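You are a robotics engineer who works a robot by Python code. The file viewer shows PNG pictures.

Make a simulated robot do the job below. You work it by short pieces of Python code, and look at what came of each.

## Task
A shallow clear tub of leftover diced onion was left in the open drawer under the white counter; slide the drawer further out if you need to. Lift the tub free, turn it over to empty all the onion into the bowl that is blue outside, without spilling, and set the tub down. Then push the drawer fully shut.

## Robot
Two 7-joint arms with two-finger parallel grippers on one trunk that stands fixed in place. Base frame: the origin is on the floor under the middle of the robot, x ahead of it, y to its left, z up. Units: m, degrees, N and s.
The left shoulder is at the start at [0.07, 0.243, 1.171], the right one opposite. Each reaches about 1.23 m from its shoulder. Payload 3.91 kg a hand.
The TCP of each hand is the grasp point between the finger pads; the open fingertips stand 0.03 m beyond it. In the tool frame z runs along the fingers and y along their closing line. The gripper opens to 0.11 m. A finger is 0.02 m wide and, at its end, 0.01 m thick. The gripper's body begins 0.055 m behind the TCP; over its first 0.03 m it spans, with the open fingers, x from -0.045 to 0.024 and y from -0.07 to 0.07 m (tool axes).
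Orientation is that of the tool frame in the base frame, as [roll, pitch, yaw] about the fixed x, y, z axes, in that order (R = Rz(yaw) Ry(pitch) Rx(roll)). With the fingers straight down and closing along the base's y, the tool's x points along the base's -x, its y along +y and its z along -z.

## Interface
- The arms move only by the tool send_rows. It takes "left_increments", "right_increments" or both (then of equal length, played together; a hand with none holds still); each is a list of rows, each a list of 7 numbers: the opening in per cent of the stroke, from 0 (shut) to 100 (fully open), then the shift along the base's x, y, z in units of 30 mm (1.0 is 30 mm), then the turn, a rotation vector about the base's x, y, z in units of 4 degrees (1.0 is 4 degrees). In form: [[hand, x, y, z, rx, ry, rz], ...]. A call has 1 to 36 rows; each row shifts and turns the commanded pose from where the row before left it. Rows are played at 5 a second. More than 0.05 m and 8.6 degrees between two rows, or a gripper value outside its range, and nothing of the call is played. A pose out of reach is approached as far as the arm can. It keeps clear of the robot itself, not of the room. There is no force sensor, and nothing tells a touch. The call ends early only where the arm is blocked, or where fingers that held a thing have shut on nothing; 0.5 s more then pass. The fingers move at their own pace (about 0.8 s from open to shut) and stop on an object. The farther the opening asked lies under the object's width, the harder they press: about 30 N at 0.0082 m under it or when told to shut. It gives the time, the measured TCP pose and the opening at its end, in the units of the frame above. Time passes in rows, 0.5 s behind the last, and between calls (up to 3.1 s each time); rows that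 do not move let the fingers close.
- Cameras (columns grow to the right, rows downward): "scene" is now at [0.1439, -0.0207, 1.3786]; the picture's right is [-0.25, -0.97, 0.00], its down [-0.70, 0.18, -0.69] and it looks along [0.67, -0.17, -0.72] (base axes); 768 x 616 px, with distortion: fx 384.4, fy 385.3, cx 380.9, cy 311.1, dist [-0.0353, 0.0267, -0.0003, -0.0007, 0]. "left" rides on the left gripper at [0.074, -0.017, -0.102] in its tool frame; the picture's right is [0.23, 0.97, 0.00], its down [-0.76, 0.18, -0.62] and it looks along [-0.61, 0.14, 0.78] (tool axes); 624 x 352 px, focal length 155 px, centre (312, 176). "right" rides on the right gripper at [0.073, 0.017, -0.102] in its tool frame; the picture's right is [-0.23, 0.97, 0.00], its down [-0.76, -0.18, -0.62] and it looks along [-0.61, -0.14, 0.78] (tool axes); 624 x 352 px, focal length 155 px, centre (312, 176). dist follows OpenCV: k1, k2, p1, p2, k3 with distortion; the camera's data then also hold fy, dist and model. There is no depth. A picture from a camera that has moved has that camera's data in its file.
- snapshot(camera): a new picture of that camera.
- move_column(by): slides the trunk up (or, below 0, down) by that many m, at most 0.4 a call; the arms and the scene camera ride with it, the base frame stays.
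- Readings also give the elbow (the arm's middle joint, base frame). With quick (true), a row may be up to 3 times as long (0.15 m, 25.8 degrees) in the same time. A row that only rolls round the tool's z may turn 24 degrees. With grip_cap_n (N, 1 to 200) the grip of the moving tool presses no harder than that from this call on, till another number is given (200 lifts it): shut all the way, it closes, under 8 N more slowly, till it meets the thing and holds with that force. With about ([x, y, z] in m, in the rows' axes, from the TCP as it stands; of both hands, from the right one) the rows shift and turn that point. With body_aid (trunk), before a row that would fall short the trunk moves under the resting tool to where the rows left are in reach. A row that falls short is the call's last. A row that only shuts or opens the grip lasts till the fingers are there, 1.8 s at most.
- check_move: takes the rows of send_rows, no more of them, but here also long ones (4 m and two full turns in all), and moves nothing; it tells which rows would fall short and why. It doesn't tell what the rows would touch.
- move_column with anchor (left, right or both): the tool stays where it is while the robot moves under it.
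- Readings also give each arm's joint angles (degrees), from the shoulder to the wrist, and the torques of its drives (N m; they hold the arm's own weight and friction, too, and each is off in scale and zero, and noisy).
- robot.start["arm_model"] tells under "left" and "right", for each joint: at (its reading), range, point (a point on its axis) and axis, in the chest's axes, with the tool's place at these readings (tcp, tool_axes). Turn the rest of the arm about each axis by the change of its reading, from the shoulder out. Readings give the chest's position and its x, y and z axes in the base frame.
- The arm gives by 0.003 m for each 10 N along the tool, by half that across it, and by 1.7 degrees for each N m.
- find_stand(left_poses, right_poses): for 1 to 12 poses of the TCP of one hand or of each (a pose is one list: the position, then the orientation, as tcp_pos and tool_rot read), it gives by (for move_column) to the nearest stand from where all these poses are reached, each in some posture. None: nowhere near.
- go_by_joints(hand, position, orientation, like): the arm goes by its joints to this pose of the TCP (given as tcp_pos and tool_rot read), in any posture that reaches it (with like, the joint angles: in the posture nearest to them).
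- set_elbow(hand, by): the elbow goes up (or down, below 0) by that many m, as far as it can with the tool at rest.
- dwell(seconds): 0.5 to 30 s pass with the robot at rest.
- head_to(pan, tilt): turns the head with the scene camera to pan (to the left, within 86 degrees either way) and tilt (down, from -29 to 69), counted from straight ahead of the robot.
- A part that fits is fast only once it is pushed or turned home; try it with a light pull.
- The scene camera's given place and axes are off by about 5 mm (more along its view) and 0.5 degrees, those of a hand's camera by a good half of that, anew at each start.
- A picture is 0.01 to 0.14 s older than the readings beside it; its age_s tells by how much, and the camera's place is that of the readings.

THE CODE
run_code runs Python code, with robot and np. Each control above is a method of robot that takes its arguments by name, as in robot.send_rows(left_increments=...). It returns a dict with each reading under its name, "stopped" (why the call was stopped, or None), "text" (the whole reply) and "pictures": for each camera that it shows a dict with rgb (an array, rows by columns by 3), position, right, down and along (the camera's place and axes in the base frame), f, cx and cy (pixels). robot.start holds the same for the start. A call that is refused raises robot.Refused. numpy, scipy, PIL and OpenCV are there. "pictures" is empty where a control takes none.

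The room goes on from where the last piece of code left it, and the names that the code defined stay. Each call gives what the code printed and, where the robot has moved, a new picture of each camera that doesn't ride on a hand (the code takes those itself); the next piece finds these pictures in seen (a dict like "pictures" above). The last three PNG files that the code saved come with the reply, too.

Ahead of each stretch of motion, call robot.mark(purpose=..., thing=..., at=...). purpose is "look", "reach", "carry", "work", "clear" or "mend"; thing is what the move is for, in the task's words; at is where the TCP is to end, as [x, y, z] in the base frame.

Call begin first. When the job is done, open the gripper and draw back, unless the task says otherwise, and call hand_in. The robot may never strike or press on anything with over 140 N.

Request:
begin()

```text
The code runs in /workdir/runs/start0.
clock: 0.0
left_tcp_pos: [0.8363, 0.2818, 1.3237]
left_tool_rot: [180.0, 0.0, -180.0]
left_width: 0.1098
left_joint angles: [106.1, 41.3, -76.0, 82.6, -80.6, 115.4, -135.1]
left_joint torques: [49.79, -4.63, 16.77, -2.68, 0.17, 0.16, -0.52]
left_elbow: [0.4835, 0.5757, 1.3012]
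right_tcp_pos: [0.7583, -0.4729, 1.3472]
right_tool_rot: [179.9, 0.0, 179.9]
right_width: 0.11
right_joint angles: [117.6, 58.2, -88.0, 87.2, -75.9, 115.5, -147.5]
right_joint torques: [50.19, -11.01, 23.95, -3.3, -0.09, -0.23, 0.32]
right_elbow: [0.3483, -0.6821, 1.3183]
trunk travel left (down, up): [-0.616, 0.324]
chest position: [0.0114, -0.0006, 1.1712]
chest axes: [[1.0, -0.0002, -0.0097], [0.0002, 1.0, 0.0001], [0.0097, -0.0001, 1.0]]
head pan, tilt: [-14.4, 45.9]
at 0 s; pictures: scene
```

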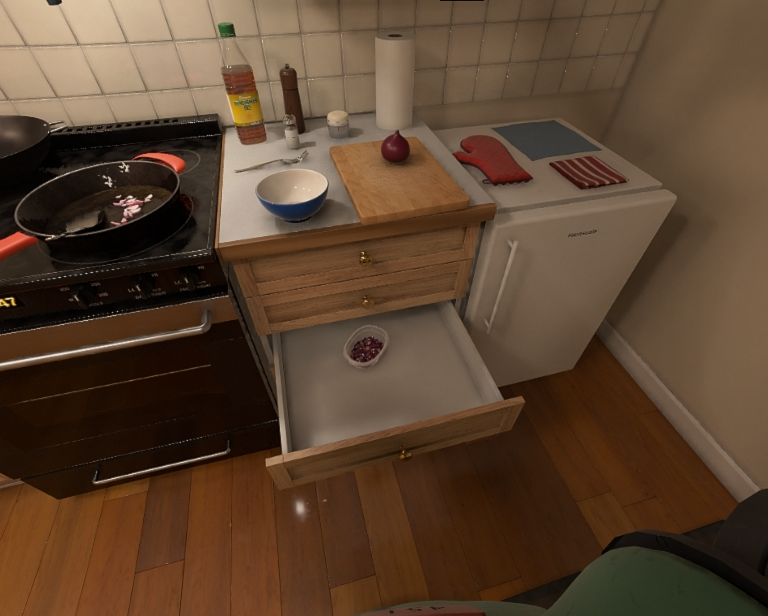

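```python
import numpy as np, cv2, json
from PIL import Image
print({k:(v if k not in('pictures',) else None) for k,v in robot.start.items()})
P={}
for c in ['scene','left','right']:
    r=robot.snapshot(camera=c)
    p=r['pictures'][c]; P[c]=p
    print(c,{k:v for k,v in p.items() if k!='rgb'})
    im=Image.fromarray(p['rgb']); im.resize((im.width*2,im.height*2),Image.LANCZOS).save(f'{c}0.png')
```

```text
{'stopped': None, 'text': 'clock: 0.0\nleft_tcp_pos: [0.8363, 0.2818, 1.3237]\nleft_tool_rot: [180.0, 0.0, -180.0]\nleft_width: 0.1098\nleft_joint angles: [106.1, 41.3, -76.0, 82.6, -80.6, 115.4, -135.1]\nleft_joint torques: [49.79, -4.63, 16.77, -2.68, 0.17, 0.16, -0.52]\nleft_elbow: [0.4835, 0.5757, 1.3012]\nright_tcp_pos: [0.7583, -0.4729, 1.3472]\nright_tool_rot: [179.9, 0.0, 179.9]\nright_width: 0.11\nright_joint angles: [117.6, 58.2, -88.0, 87.2, -75.9, 115.5, -147.5]\nright_joint torques: [50.19, -11.01, 23.95, -3.3, -0.09, -0.23, 0.32]\nright_elbow: [0.3483, -0.6821, 1.3183]\ntrunk travel left (down, up): [-0.616, 0.324]\nchest position: [0.0114, -0.0006, 1.1712]\nchest axes: [[1.0, -0.0002, -0.0097], [0.0002, 1.0, 0.0001], [0.0097, -0.0001, 1.0]]\nhead pan, tilt: [-14.4, 45.9]', 'clock': 0.0, 'left_tcp_pos': [0.8363, 0.2818, 1.3237], 'left_tool_rot': [180.0, 0.0, -180.0], 'left_width': 0.1098, 'left_joint angles': [106.1, 41.3, -76.0, 82.6, -80.6, 115.4, -135.1], 'left_joint torques': [49.79, -4.63, 16.77, -2.68, 0.17, 0.16, -0.52], 'left_elbow': [0.4835, 0.5757, 1.3012], 'right_tcp_pos': [0.7583, -0.4729, 1.3472], 'right_tool_rot': [179.9, 0.0, 179.9], 'right_width': 0.11, 'right_joint angles': [117.6, 58.2, -88.0, 87.2, -75.9, 115.5, -147.5], 'right_joint torques': [50.19, -11.01, 23.95, -3.3, -0.09, -0.23, 0.32], 'right_elbow': [0.3483, -0.6821, 1.3183],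 'trunk travel left (down, up)': [-0.616, 0.324], 'chest position': [0.0114, -0.0006, 1.1712], 'chest axes': [[1.0, -0.0002, -0.0097], [0.0002, 1.0, 0.0001], [0.0097, -0.0001, 1.0]], 'head pan, tilt': [-14.4, 45.9], 'pictures': None, 'arm_model': {'left': {'at': [106.11, 41.34, -75.97, 82.6, -80.61, 115.39, -135.14], 'range': [[-66.0, 170.0], [-23.0, 147.0], [-147.0, 147.0], [2.0, 144.0], [-164.0, 164.0], [-115.0, 115.0], [-172.0, 172.0]], 'point': [[0.0587, 0.1559, 0.0012], [0.0587, 0.2426, 0.0011], [0.1754, 0.3497, 0.0361], [0.4678, 0.5728, 0.133], [0.5928, 0.4988, 0.2093], [0.8075, 0.2825, 0.3588], [0.8085, 0.2825, 0.3038]], 'axis': [[0.0, -1.0, 0.0001], [-0.2868, 0.0001, 0.958], [-0.7192, -0.6606, -0.2153], [0.4317, -0.1821, -0.8835], [-0.6325, 0.6372, -0.4404], [0.705, 0.7091, 0.0136], [-0.0187, -0.0006, 0.9998]], 'slides': [False, False, False, False, False, False, False], 'tcp': [0.811, 0.2826, 0.1688], 'tool_axes': [[-0.9998, -0.0004, -0.0187], [-0.0005, 1.0, 0.0006], [0.0187, 0.0006, -0.9998]]}, 'right': {'at': [117.63, 58.2, -87.97, 87.22, -75.94, 115.48, -147.48], 'range': [[-66.0, 170.0], [-23.0, 147.0], [-147.0, 147.0], [2.0, 144.0], [-164.0, 164.0], [-115.0, 115.0], [-172.0, 172.0]], 'point': [[0.0587, -0.1558, 0.0012], [0.0587, -0.2424, 0.0012], [0.134, -0.3803, 0.0416], [0.337, -0.6825, 0.1519], [0.4733, -0.6375, 0.2312], [0.7291, -0.4729, 0.3819], [0.7301, -0.4729, 0.3269]], 'axis': [[0.0, -1.0, 0.0001], [0.4724, -0.0001, -0.8814], [0.4645, -0.8499, 0.249], [-0.4986, -0.0186, 0.8666], [0.7536, 0.4848, 0.4439], [-0.5367, 0.8437, -0.0104], [0.0185, -0.0005, -0.9998]], 'slides': [False, False, False, False, False, False, False], 'tcp': [0.7326, -0.473, 0.192], 'tool_axes': [[-0.9998, 0.0009, -0.0185], [0.0009, 1.0, -0.0005], [0.0185, -0.0005, -0.9998]]}}}
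scene {'position': array([ 0.1439, -0.0207,  1.3786]), 'right': array([-0.2483, -0.9687,  0.0023]), 'down': array([-0.7019,  0.1783, -0.6896]), 'along': array([ 0.6675, -0.1729, -0.7242]), 'f': 384.4, 'cx': 380.9, 'cy': 311.1, 'fy': 385.3, 'dist': array([-0.0353,  0.0267, -0.0003, -0.0007,  0.    ]), 'model': 'radial', 'age_s': 0.04}
left {'position': array([0.7628, 0.2641, 1.426 ]), 'right': array([-0.2268,  0.9739,  0.0013]), 'down': array([0.7617, 0.1765, 0.6233]), 'along': array([ 0.6068,  0.1424, -0.782 ]), 'f': 155.3, 'cx': 312.0, 'cy': 176.0, 'age_s': 0.022}
right {'position': array([ 0.6847, -0.4557,  1.4501]), 'right': array([2.293e-01, 9.734e-01, 3.000e-04]), 'down': array([ 0.7614, -0.1796,  0.623 ]), 'along': array([ 0.6064, -0.1426, -0.7823]), 'f': 155.3, 'cx': 312.0, 'cy': 176.0, 'age_s': 0.042}
at 0 s; pictures: scene0.png, left0.png, right0.png
```

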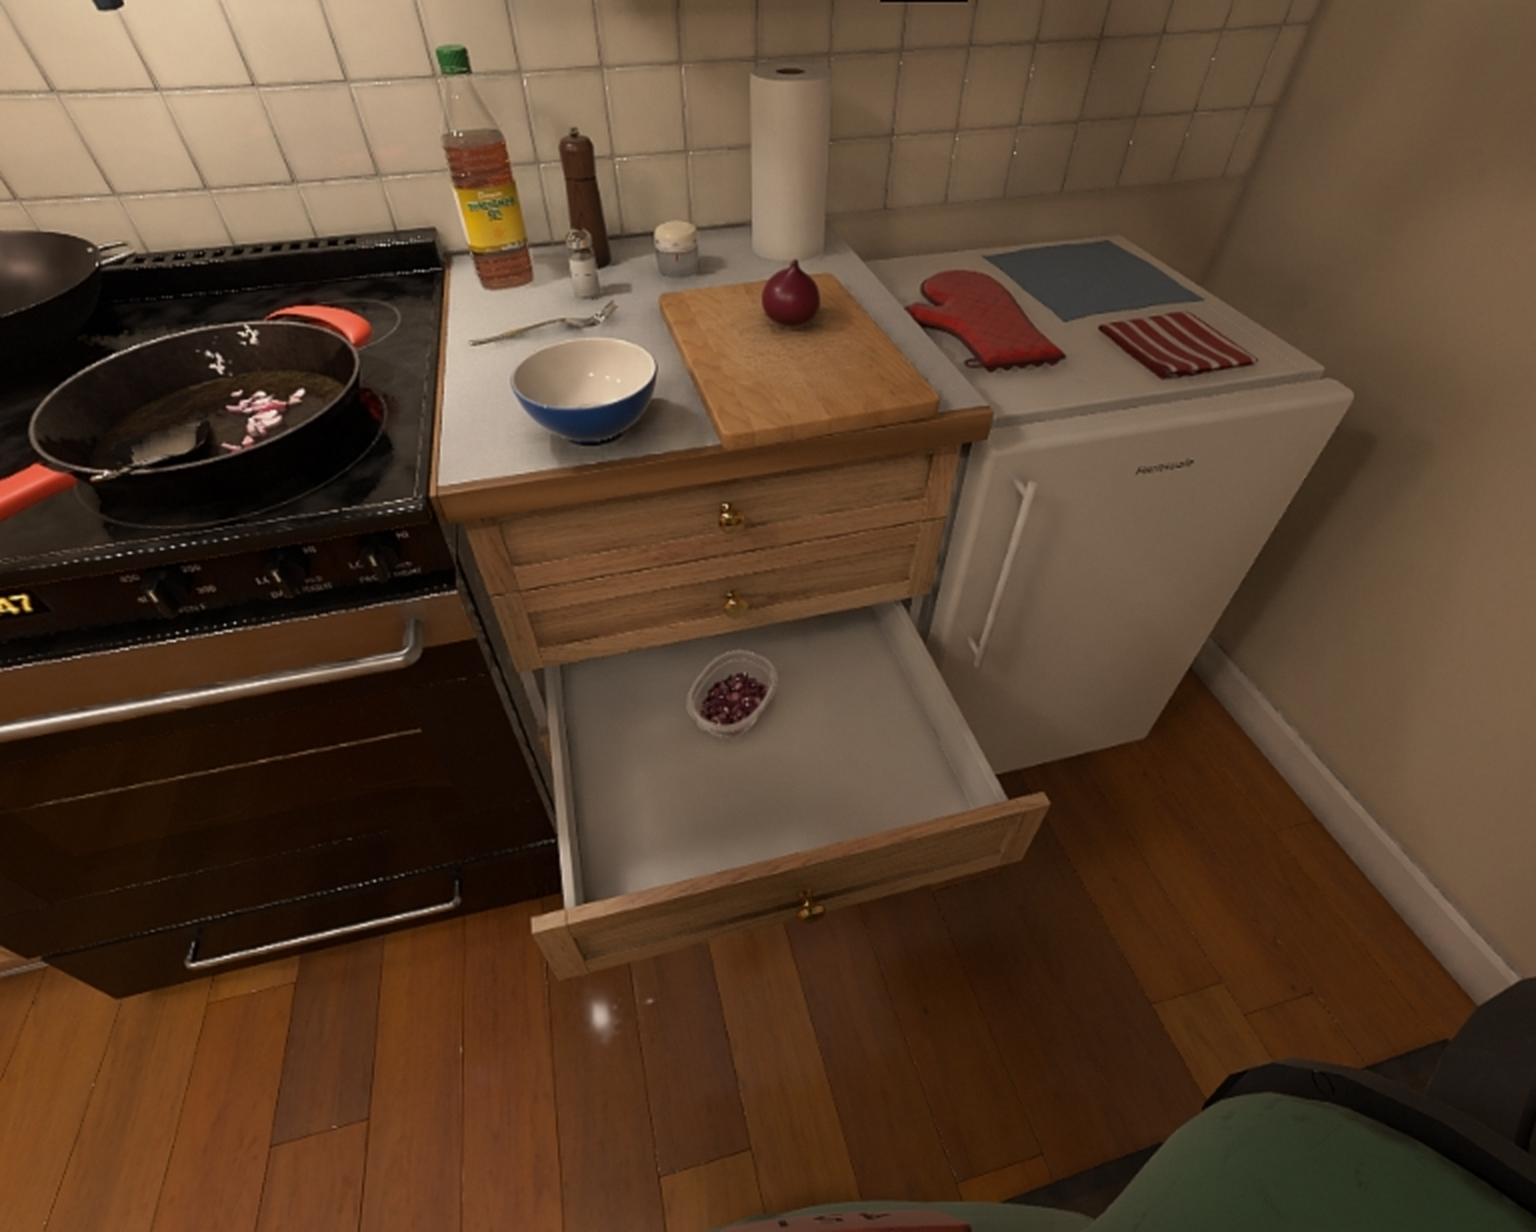

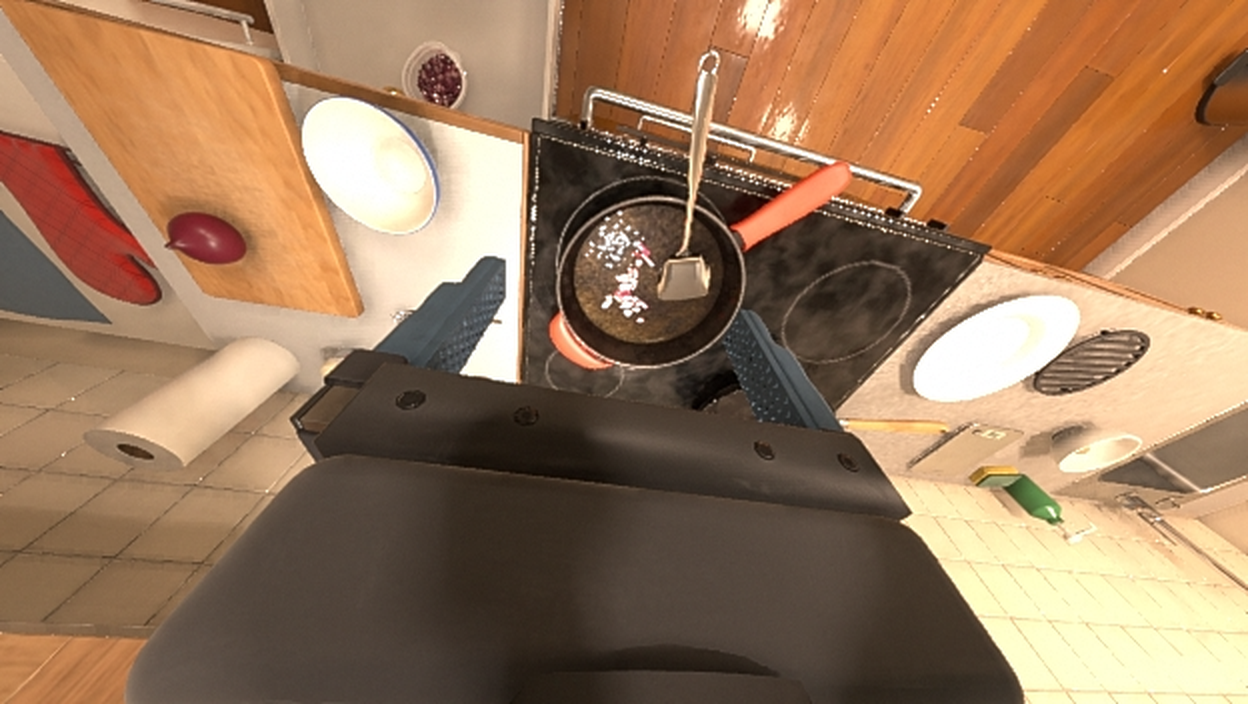

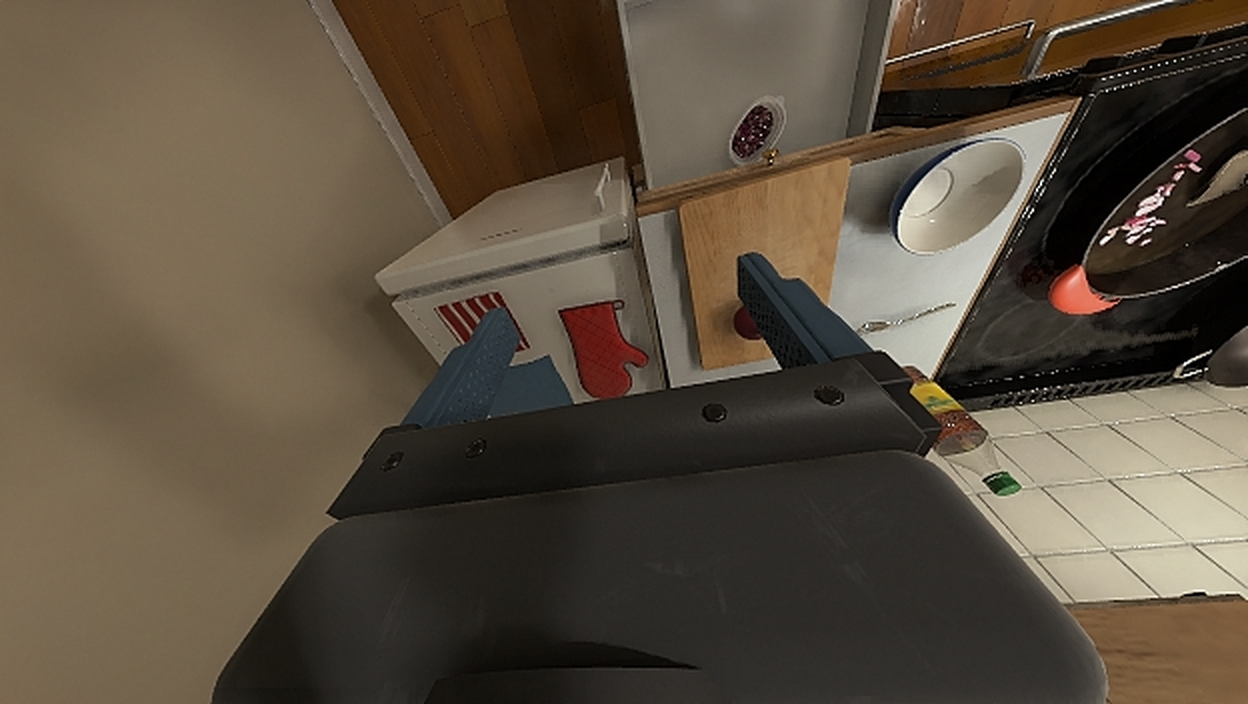

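```python
from PIL import ImageDraw
from scipy.spatial.transform import Rotation as Rot
def ray(p,u,v):
    fx=p['f']; fy=p.get('fy',fx)
    if 'dist' in p:
        K=np.array([[fx,0,p['cx']],[0,fy,p['cy']],[0,0,1.]])
        x,y=cv2.undistortPoints(np.array([[[u,v]]],float),K,np.array(p['dist'],float))[0,0]
    else: x,y=(u-p['cx'])/fx,(v-p['cy'])/fy
    d=x*np.array(p['right'])+y*np.array(p['down'])+np.array(p['along'])
    return np.array(p['position'],float),d/np.linalg.norm(d)
def proj(p,X):
    X=np.atleast_2d(X)-p['position']
    c=np.stack([X@p['right'],X@p['down'],X@p['along']],1)
    x=c[:,0]/c[:,2];y=c[:,1]/c[:,2]
    if 'dist' in p:
        k1,k2,p1,p2,k3=p['dist'];r2=x*x+y*y;s=1+k1*r2+k2*r2*r2
        x,y=x*s+2*p1*x*y+p2*(r2+2*x*x),y*s+p1*(r2+2*y*y)+2*p2*x*y
    return np.stack([x*p['f']+p['cx'],y*p.get('fy',p['f'])+p['cy']],1)
def onz(p,u,v,z,ax=2):
    o,d=ray(p,u,v);return o+d*(z-o[ax])/d[ax]
def tri(*obs):
    A=np.zeros((3,3));b=np.zeros(3);R=[]
    for p,u,v in obs:
        o,d=ray(p,u,v);M=np.eye(3)-np.outer(d,d);A+=M;b+=M@o;R.append((o,M))
    X=np.linalg.solve(A,b)
    return X.round(4),[round(float(np.linalg.norm(M@(X-o))),4) for o,M in R]
def crop(p,box,s,name,pts=None,gain=1,step=10,lines=None):
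    x0,y0,x1,y1=box
    a=np.clip(p['rgb'].astype(float)*gain,0,255).astype(np.uint8)
    im=Image.fromarray(a).crop(box).resize(((x1-x0)*s,(y1-y0)*s),Image.BICUBIC)
    d=ImageDraw.Draw(im)
    for x in range((x0//step+1)*step,x1,step):
        X=(x-x0+.5)*s; d.line([X,0,X,6],fill='yellow'); d.text((X-8,8),str(x),fill='yellow')
    for y in range((y0//step+1)*step,y1,step):
        Y=(y-y0+.5)*s; d.line([0,Y,6,Y],fill='yellow'); d.text((8,Y-5),str(y),fill='yellow')
    if pts is not None:
        for u,v in proj(p,pts):
            X=(u-x0+.5)*s;Y=(v-y0+.5)*s;d.ellipse([X-1.5,Y-1.5,X+1.5,Y+1.5],fill='lime')
    if name: im.save(name)
    return im
crop(P['scene'],(325,305,415,385),11,'a.png',gain=1.5)
crop(P['left'],(180,5,260,70),12,'b.png')
crop(P['right'],(345,30,420,100),12,'c.png',gain=1.5)
```

```text
at 0 s; pictures: a.png, b.png, c.png
```

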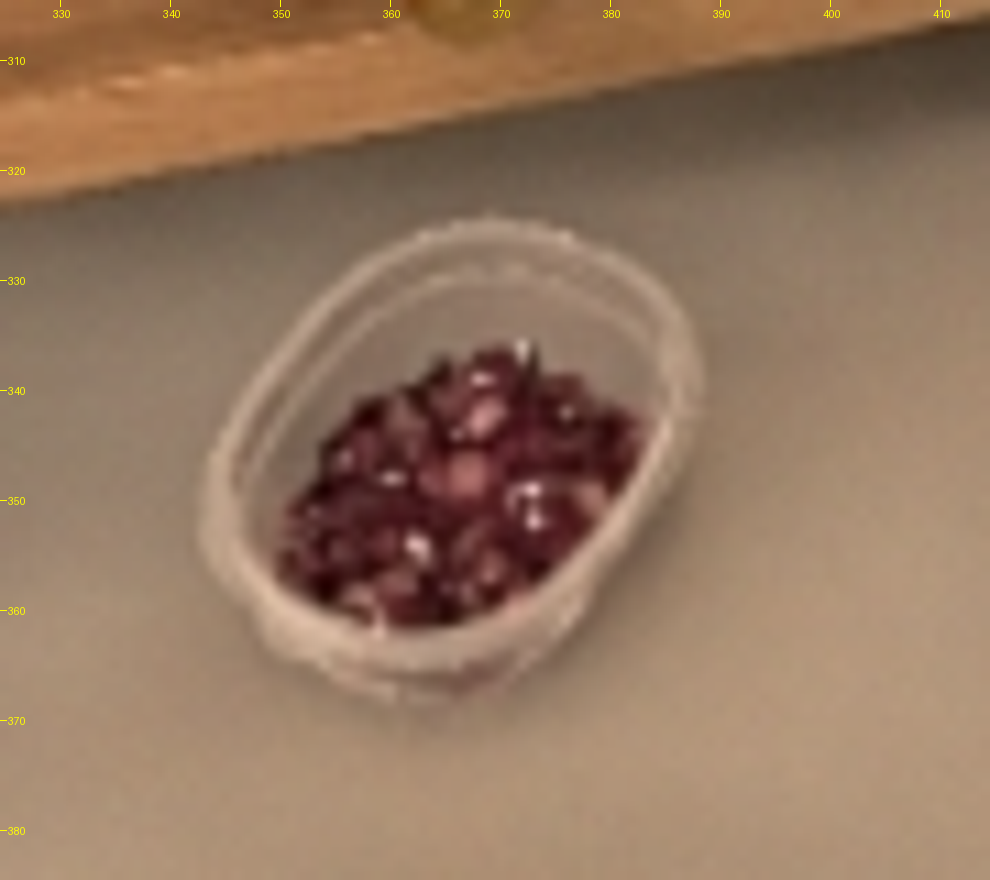

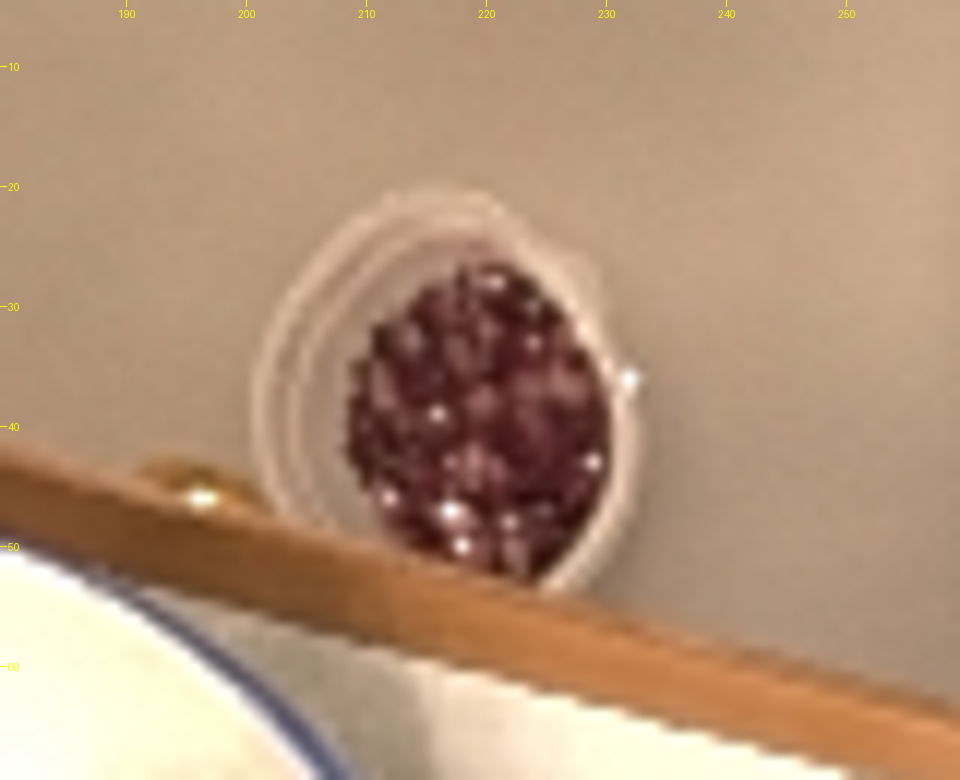

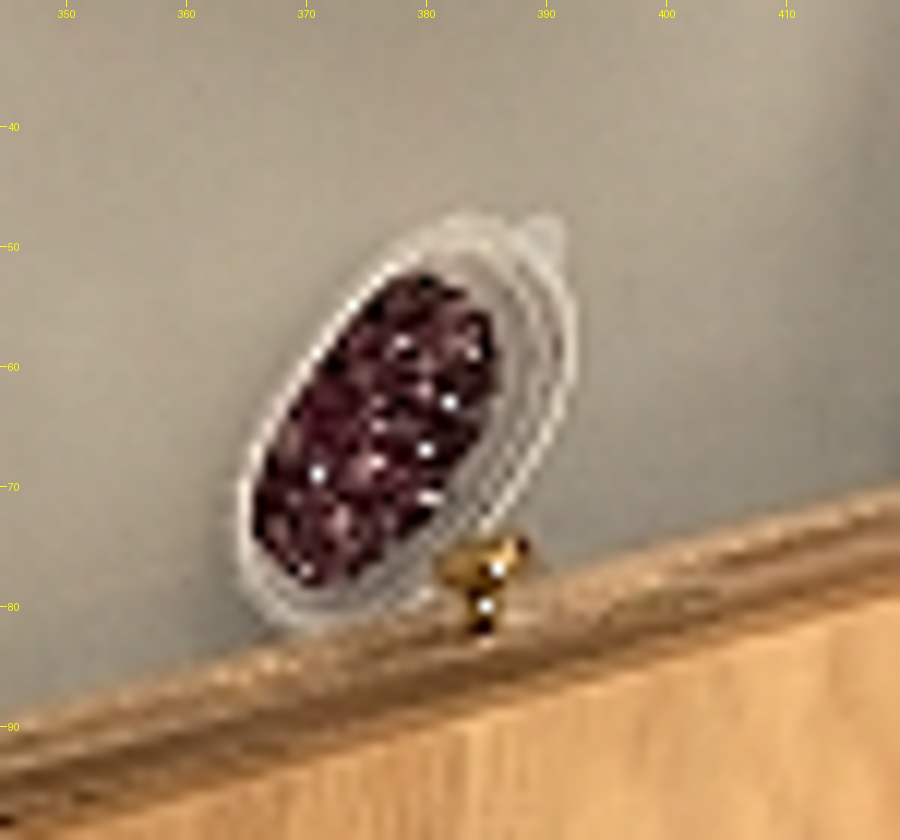

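```python
S,L,Rr=P['scene'],P['left'],P['right']
def cp(box,s,pts): return [(box[0]+x/s-.5,box[1]+y/s-.5) for x,y in pts]
rimS=cp((325,305),11,[(490,218),(570,230),(650,275),(695,345),(700,410),(670,480),(610,560),(540,625),(470,660),(400,668),(320,650),(235,595),(200,530),(215,450),(270,365),(340,280),(410,235)])
rimL=cp((180,5),12,[(440,188),(500,205),(555,265),(620,350),(640,430),(625,520),(570,590),(270,495),(250,400),(275,310),(330,240),(385,200)])
rimR=cp((345,30),12,[(470,212),(530,240),(570,295),(577,360),(550,440),(495,525),(420,600),(330,630),(265,605),(237,520),(255,435),(315,350),(400,250)])
from scipy.optimize import least_squares
def se(q,n=200):
    cx,cy,z,a,b,th,e=q
    t=np.linspace(0,2*np.pi,n,endpoint=False)
    r=(np.abs(np.cos(t)/a)**e+np.abs(np.sin(t)/b)**e)**(-1/e)
    return np.stack([cx+r*np.cos(t+th),cy+r*np.sin(t+th),z+0*t],1)
def res_se(q,obs):
    cx,cy,z,a,b,th,e=q;out=[]
    for p,pts in obs:
        for u,v in pts:
            X=onz(p,u,v,z)-[cx,cy,0];t=np.arctan2(X[1],X[0])-th
            r=(np.abs(np.cos(t)/a)**e+np.abs(np.sin(t)/b)**e)**(-1/e)
            out.append(np.hypot(X[0],X[1])-r)
    return np.array(out)
f=least_squares(res_se,[.8,-.15,.55,.06,.045,-.8,2.5],args=([(S,rimS),(L,rimL),(Rr,rimR)],))
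tub=f.x;print(tub,np.degrees(tub[5]),np.std(f.fun))
crop(S,(200,100,520,330),4,'a.png',gain=1.2,step=20)
crop(L,(0,0,320,200),4,'b.png',step=20)
crop(Rr,(280,0,600,220),4,'c.png',gain=1.5,step=20)
```

```text
[ 0.81589804 -0.15191585  0.52340435  0.07238762  0.05411832 -0.78574213
  2.54827397] -45.019707890494296 0.0035192919512576377
at 0 s; pictures: a.png, b.png, c.png
```

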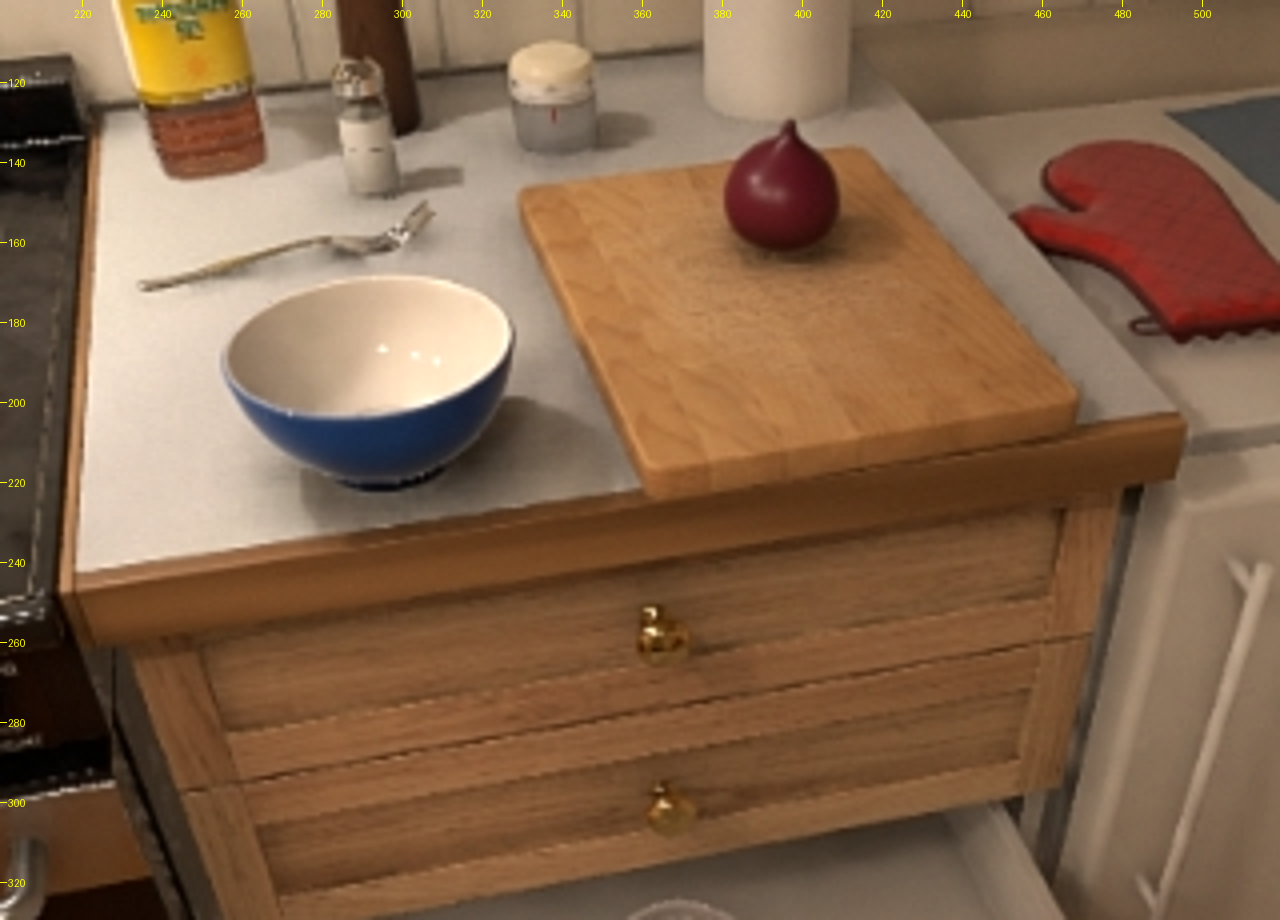

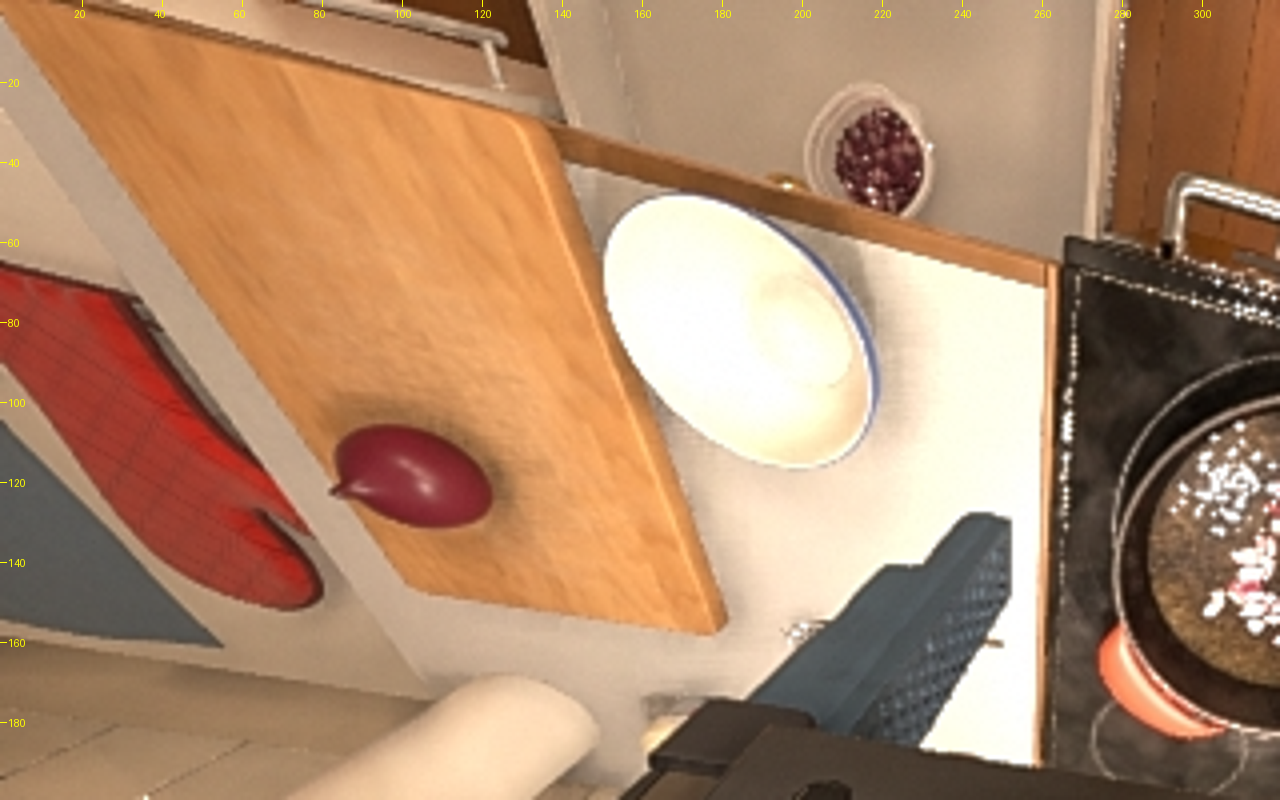

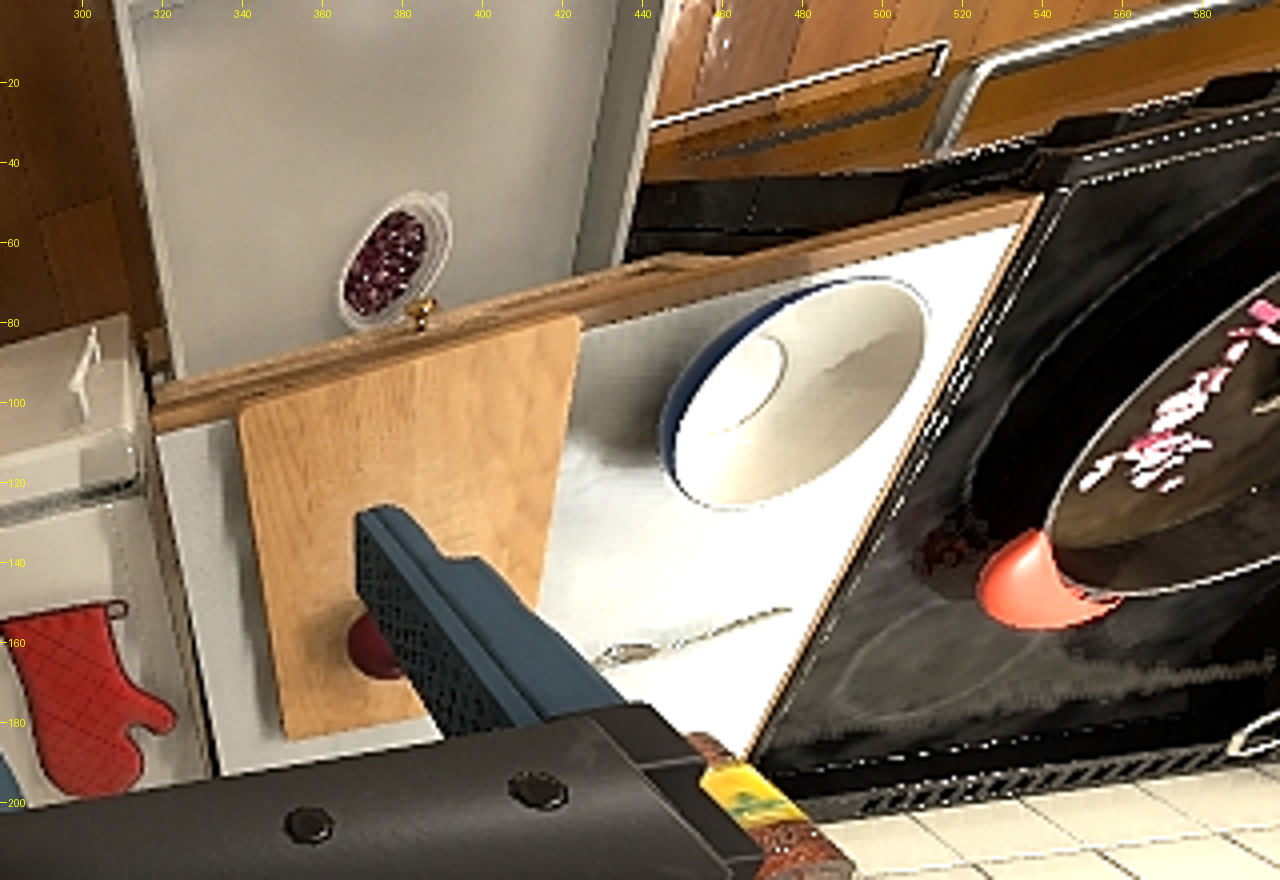

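```python
s=lambda x,y:(S,200+x/4-.5,100+y/4-.5)
l=lambda x,y:(L,x/4-.5,y/4-.5)
r_=lambda x,y:(Rr,280+x/4-.5,y/4-.5)
print('counter white FL',tri(s(78,572),l(1043,288),r_(1017,225)))
print('counter FR',tri(s(1180,412),r_(152,410)))
print('board FL',tri(s(645,470),l(530,117),r_(580,316)))
print('board BL',tri(s(521,190),l(712,633)))
print('board BR',tri(s(866,148),l(407,588),r_(286,741)))
print('board FR',tri(s(1077,397),r_(241,402)))
print('onion tip',tri(s(790,121),l(332,491)))
print('fork end',tri(s(140,287),l(1002,644),r_(793,609)))
print('top knob',tri(s(664,640),r_(424,306),l(787,185)))
bS=cp((200,100),4,[(223,360),(245,322),(300,290),(390,275),(460,285),(505,312),(515,340),(490,380),(440,404),(380,417),(320,419),(260,405)])
bL=cp((0,0),4,[(603,270),(625,215),(690,196),(760,222),(830,295),(872,380),(855,445),(800,468),(730,450),(660,395),(620,335)])
bR=cp((280,0),4,[(672,460),(690,395),(750,325),(810,290),(870,276),(920,292),(929,335),(895,405),(820,480),(740,510),(690,498)])
fb=least_squares(lambda q:res_se([q[0],q[1],q[2],q[3],q[3],0,2],[(S,bS),(L,bL),(Rr,bR)]),[.9,0,.98,.08]);bowl=fb.x;print('bowl',bowl,fb.fun.round(3))
crop(S,(250,280,540,500),4,'a.png',gain=1.5,step=20)
```

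```text
counter white FL (array([0.8337, 0.1359, 0.9139]), [0.0025, 0.0014, 0.0035])
counter FR (array([ 0.8109, -0.4603,  0.9301]), [0.0079, 0.0079])
board FL (array([ 0.817 , -0.1534,  0.9333]), [0.0056, 0.0032, 0.0047])
board BL (array([ 1.1662, -0.1435,  0.9411]), [0.0009, 0.0009])
board BR (array([ 1.1763, -0.3905,  0.9377]), [0.003, 0.0025, 0.0053])
board FR (array([ 0.8159, -0.3957,  0.9455]), [0.0058, 0.0058])
onion tip (array([ 1.0399, -0.2906,  1.0182]), [0.0005, 0.0005])
fork end (array([1.1323, 0.107 , 0.9186]), [0.002, 0.0031, 0.004])
top knob (array([ 0.8425, -0.1632,  0.7479]), [0.0457, 0.0396, 0.0419])
bowl [ 0.89750786 -0.02871511  0.98368092  0.07419846] [ 0.003  0.003  0.005  0.004  0.001 -0.002 -0.003 -0.003 -0.004 -0.003
 -0.001  0.001 -0.002 -0.003 -0.003 -0.001 -0.003  0.002  0.002  0.001
  0.    -0.001 -0.002  0.002  0.006  0.008  0.006  0.004  0.002 -0.002
 -0.008 -0.006 -0.004 -0.002]
at 0 s; pictures: a.png
```

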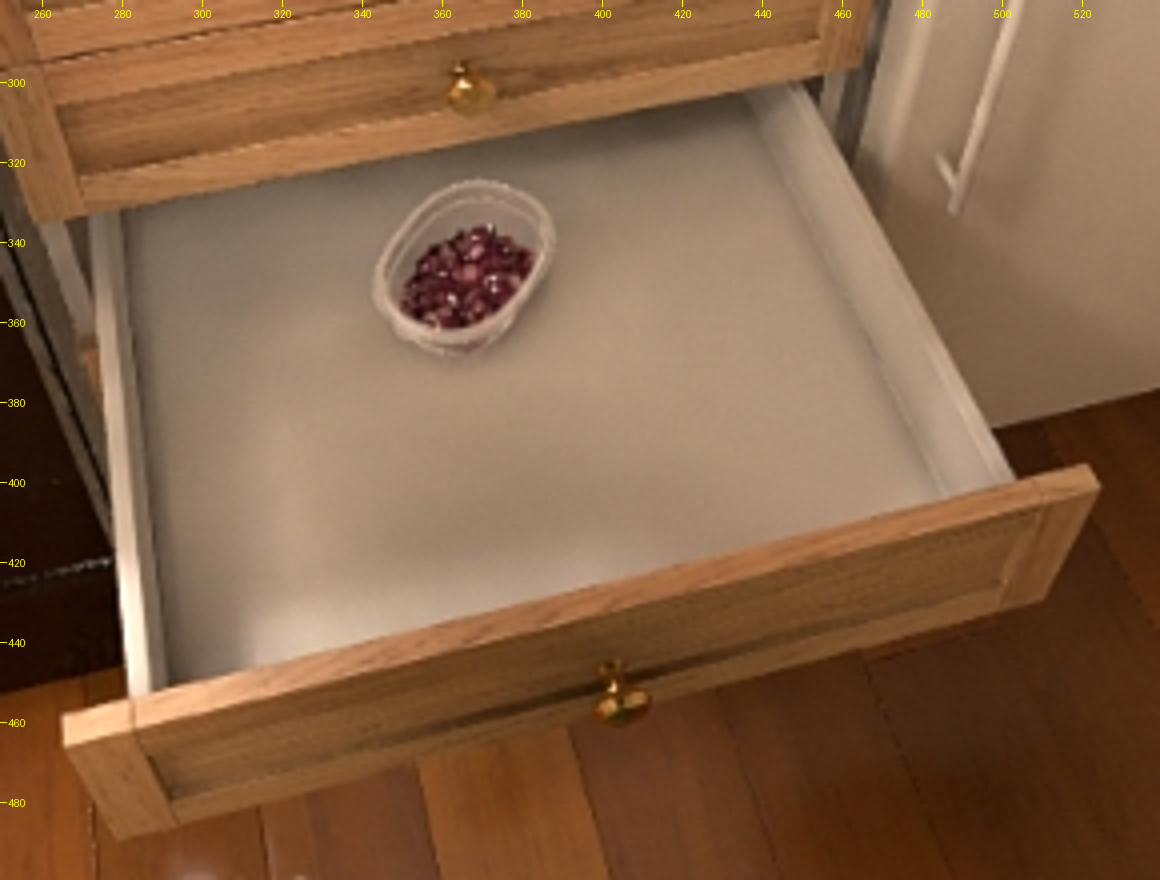

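```python
def adj(p,d):
    q=dict(p);M=np.stack([p['right'],p['down'],p['along']],1)
    M2=M@Rot.from_rotvec(d[3:6]).as_matrix()
    q['position']=p['position']+M@d[:3];q['right'],q['down'],q['along']=M2.T
    return q
k=lambda x,y:(S,250+x/4-.5,280+y/4-.5)
ties=[[s(78,572),l(1043,288),r_(1017,225)],[s(645,470),l(530,117),r_(580,316)],[s(521,190),l(712,633)],[s(866,148),l(407,588),r_(286,741)],[s(1077,397),r_(241,402)],[s(790,121),l(332,491)],[s(140,287),l(1002,644),r_(793,609)],[s(1180,412),r_(152,410)],[s(664,640),l(787,185)],[s(671,810),r_(424,306)]]
X0=np.array([tri(*t)[0] for t in ties])
def nm(p): return 0 if p is S else 1 if p is L else 2
def F(x):
    D=x[:18].reshape(3,6);C=[adj(p,d) for p,d in zip((S,L,Rr),D)]
    out=[(D/np.array([[.004,.004,.007,.007,.007,.007],[.0025]*3+[.004]*3,[.0025]*3+[.004]*3])).ravel()]
    tb=x[18:25];b=x[25:29];X=x[29:].reshape(-1,3)
    out.append(res_se(tb,list(zip(C,(rimS,rimL,rimR))))/.003)
    out.append(res_se([b[0],b[1],b[2],b[3],b[3],0,2],list(zip(C,(bS,bL,bR))))/.002)
    for t,Xi in zip(ties,X):
        for p,u,v in t: out.append((proj(C[nm(p)],Xi)[0]-[u,v])/.8)
    return np.concatenate(out)
ba=least_squares(F,np.r_[np.zeros(18),tub,bowl,X0.ravel()],loss='soft_l1')
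D=ba.x[:18].reshape(3,6);print(D.round(4));tub=ba.x[18:25];bowl=ba.x[25:29];print(tub,bowl);print(ba.x[29:].reshape(-1,3).round(3));print(np.std(ba.fun))
Sa,La,Ra=[adj(p,d) for p,d in zip((S,L,Rr),D)]
for xf in (.83,.84,.85):
    print(xf,'2nd drawer bottom L,R',onz(Sa,*k(35,222)[1:],xf,0).round(3),onz(Sa,*k(860,66)[1:],xf,0).round(3),'split',onz(Sa,*s(186,791)[1:],xf,0).round(3),onz(Sa,*s(1091,633)[1:],xf,0).round(3))
for z in (.56,.58,.6,.62):
    print(z,[onz(Sa,*k(*a)[1:],z).round(3) for a in [(62,716),(66,745),(1086,463),(1101,486)]])
```

```text
[[ 0.0012  0.0046 -0.0002 -0.0014  0.0015  0.0075]
 [-0.0005 -0.0006 -0.0009  0.0048  0.0005  0.0009]
 [ 0.0016  0.0019  0.0006 -0.0004 -0.001   0.0004]]
[ 0.81329263 -0.15266709  0.52014997  0.07295899  0.0545772  -0.78066783
  2.51595857] [ 0.89655221 -0.02950851  0.98057079  0.07448922]
[[ 0.833  0.134  0.912]
 [ 0.817 -0.155  0.931]
 [ 1.167 -0.149  0.935]
 [ 1.176 -0.394  0.934]
 [ 0.818 -0.397  0.939]
 [ 1.039 -0.297  1.012]
 [ 1.132  0.105  0.917]
 [ 0.812 -0.461  0.923]
 [ 0.844 -0.166  0.796]
 [ 0.837 -0.166  0.662]]
2.671472747595098
0.83 2nd drawer bottom L,R [0.83  0.123 0.624] [ 0.83  -0.445  0.621] split [0.83  0.12  0.758] [ 0.83  -0.444  0.757]
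0.84 2nd drawer bottom L,R [0.84  0.125 0.613] [ 0.84  -0.451  0.61 ] split [0.84  0.122 0.749] [ 0.84  -0.45   0.748]
0.85 2nd drawer bottom L,R [0.85  0.127 0.602] [ 0.85  -0.457  0.599] split [0.85  0.124 0.74 ] [ 0.85  -0.456  0.739]
0.56 [array([0.53 , 0.136, 0.56 ]), array([0.514, 0.135, 0.56 ]), array([ 0.529, -0.475,  0.56 ]), array([ 0.513, -0.476,  0.56 ])]
0.58 [array([0.521, 0.132, 0.58 ]), array([0.505, 0.131, 0.58 ]), array([ 0.52 , -0.464,  0.58 ]), array([ 0.504, -0.465,  0.58 ])]
0.6 [array([0.511, 0.128, 0.6  ]), array([0.495, 0.127, 0.6  ]), array([ 0.51 , -0.453,  0.6  ]), array([ 0.495, -0.453,  0.6  ])]
0.62 [array([0.502, 0.125, 0.62 ]), array([0.486, 0.124, 0.62 ]), array([ 0.501, -0.441,  0.62 ]), array([ 0.485, -0.442,  0.62 ])]
at 0 s; pictures: none, as the robot has not moved
```

```python
from scipy.spatial.transform import Slerp
st=dict(robot.start)
def pose(h='right'): return np.array(st[h+'_tcp_pos']),Rot.from_euler('xyz',st[h+'_tool_rot'],degrees=True)
def ori(az,phi):
    a,p=np.radians([az,phi]);u=np.array([np.cos(a),np.sin(a),0]);e=np.array([0,0,1.])
    z=u*np.cos(p)-e*np.sin(p);x=-(u*np.sin(p)+e*np.cos(p))
    return Rot.from_matrix(np.stack([x,np.cross(z,x),z],1))
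def rows_of(poses,grip,start=None):
    p,R=start or pose();out=[]
    g=np.broadcast_to(grip,(len(poses),))
    for (q,Q),gi in zip(poses,g):
        out.append([float(gi),*map(float,(q-p)/.03),*map(float,np.degrees((Q*R.inv()).as_rotvec())/4)]);p,R=q,Q
    return out
def timed(fn,vmax=.04,wmax=7.,ramp=3):
    ts=np.linspace(0,1,401);ps=[fn(t) for t in ts]
    c=np.r_[0,np.cumsum([max(np.linalg.norm(b[0]-a[0])/vmax,np.degrees((b[1]*a[1].inv()).magnitude())/wmax,1e-9) for a,b in zip(ps,ps[1:])])]
    n=2
    while True:
        i=np.arange(n);w=np.minimum(1,np.minimum(i+1,n-i)/(ramp+1))
        if w.sum()>=c[-1]:break
        n+=1
    return [fn(float(np.interp(x,c,ts))) for x in np.cumsum(w)/w.sum()*c[-1]]
def bez(pts,R0,R1,t0=0,t1=1):
    pts=np.array(pts,float);sl=Slerp([0,1],Rot.concatenate([R0,R1]))
    def fn(t):
        q=pts.copy()
        while len(q)>1:q=q[:-1]*(1-t)+q[1:]*t
        return q[0],sl(float(np.clip((t-t0)/(t1-t0),0,1)))
    return fn
def send(rows,**kw):
    global st
    for i in range(0,len(rows),36):
        r=robot.send_rows(right_increments=rows[i:i+36],**kw);st=r
        if r['stopped']: break
    print(r['text']);return r
def snap(c): return robot.snapshot(camera=c)['pictures'][c]
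p0,R0=pose()
pre=np.array([.721,-.061,.60])
path1=timed(bez([p0,[.62,-.15,.95],pre],R0,ori(-45,40)),.046)
print(len(path1))
print(robot.check_move(right_increments=rows_of(path1,100))['text'])
# whole job, coarse
def pourpose(lip,az,th,phi=40,off=np.array([.078,0,0.])):
    T=Rot.from_euler('ZY',[az,th],degrees=True)
    return np.array(lip)-T.apply(off),ori(az,phi+th)
B=np.array([bowl[0],bowl[1],0])
def dv(az): return np.array([np.cos(np.radians(az)),np.sin(np.radians(az)),0])
seq=path1[3::4]+[(pre,ori(-45,40)),(np.array([.807,-.147,.525]),ori(-45,40)),(np.array([.70,-.05,.62]),ori(-45,40)),(np.array([.70,0,1.05]),ori(-35,40))]
for az,th,z in [(-40,0,1.05),(-60,25,1.03),(-80,50,1.01),(-85,80,1.0),(-85,110,1.0),(-85,135,1.01),(-85,150,1.03)]:
    seq.append(pourpose(B-.03*dv(az)+[0,0,z],az,th))
print(len(seq));print(robot.check_move(right_increments=rows_of(seq,100)))
```

```text
22
every row is in reach
16
{'stopped': None, 'text': 'every row is in reach', 'every row is in reach': '', 'pictures': {}}
at 0 s; pictures: scene
```

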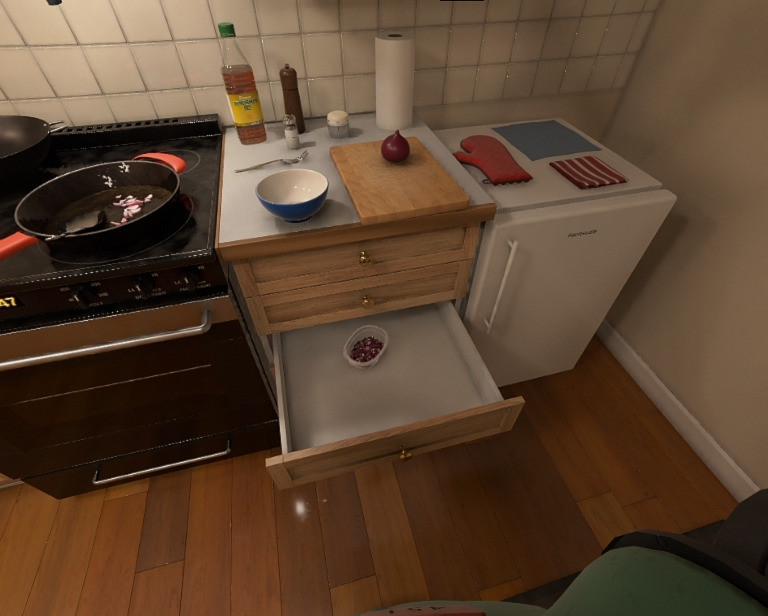

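```python
def avg(c,n=6):
    ps=[snap(c) for _ in range(n)];q=dict(ps[0]);q['rgb']=np.mean([p['rgb'] for p in ps],0).round().astype(np.uint8);return q
A0={c:avg(c) for c in('scene','left','right')}
Sa,La,Ra=[adj(A0[c],d) for c,d in zip(('scene','left','right'),D)]
def rect(p,c,az,half=.1,res=.0004,gain=1.):
    n=int(2*half/res);g=(np.arange(n)+.5)*res-half
    u=dv(az);v=dv(az+90)
    U,V=np.meshgrid(-g,-g,indexing='ij')
    X=np.array(c)+U[...,None]*u+V[...,None]*v
    uv=proj(p,X.reshape(-1,3)).reshape(n,n,2).astype(np.float32)
    a=cv2.remap(p['rgb'],uv[...,0],uv[...,1],cv2.INTER_CUBIC)
    im=Image.fromarray(np.clip(a*gain,0,255).astype(np.uint8));d=ImageDraw.Draw(im)
    m=int(half*100)
    for i in range(-m,m+1):
        for j in range(-m,m+1):
            x=(half+i/100)/res;y=(half+j/100)/res
            r=1.5 if(i%5==0 and j%5==0) else .5
            d.ellipse([x-r,y-r,x+r,y+r],fill='lime')
    return im
def cat(ims,name):
    W=Image.new('RGB',(sum(i.width for i in ims),max(i.height for i in ims)));x=0
    for i in ims:W.paste(i,(x,0));x+=i.width
    W.save(name)
cat([rect(p,tub[:3],-45,gain=g) for p,g in((Sa,1.7),(La,1.1),(Ra,1.5))],'a.png')
crop(Sa,(205,230,305,370),8,'b.png',gain=1.6)
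crop(Ra,(290,50,470,120),7,'c.png',gain=1.6)
```

```text
at 0 s; pictures: a.png, b.png, c.png
```

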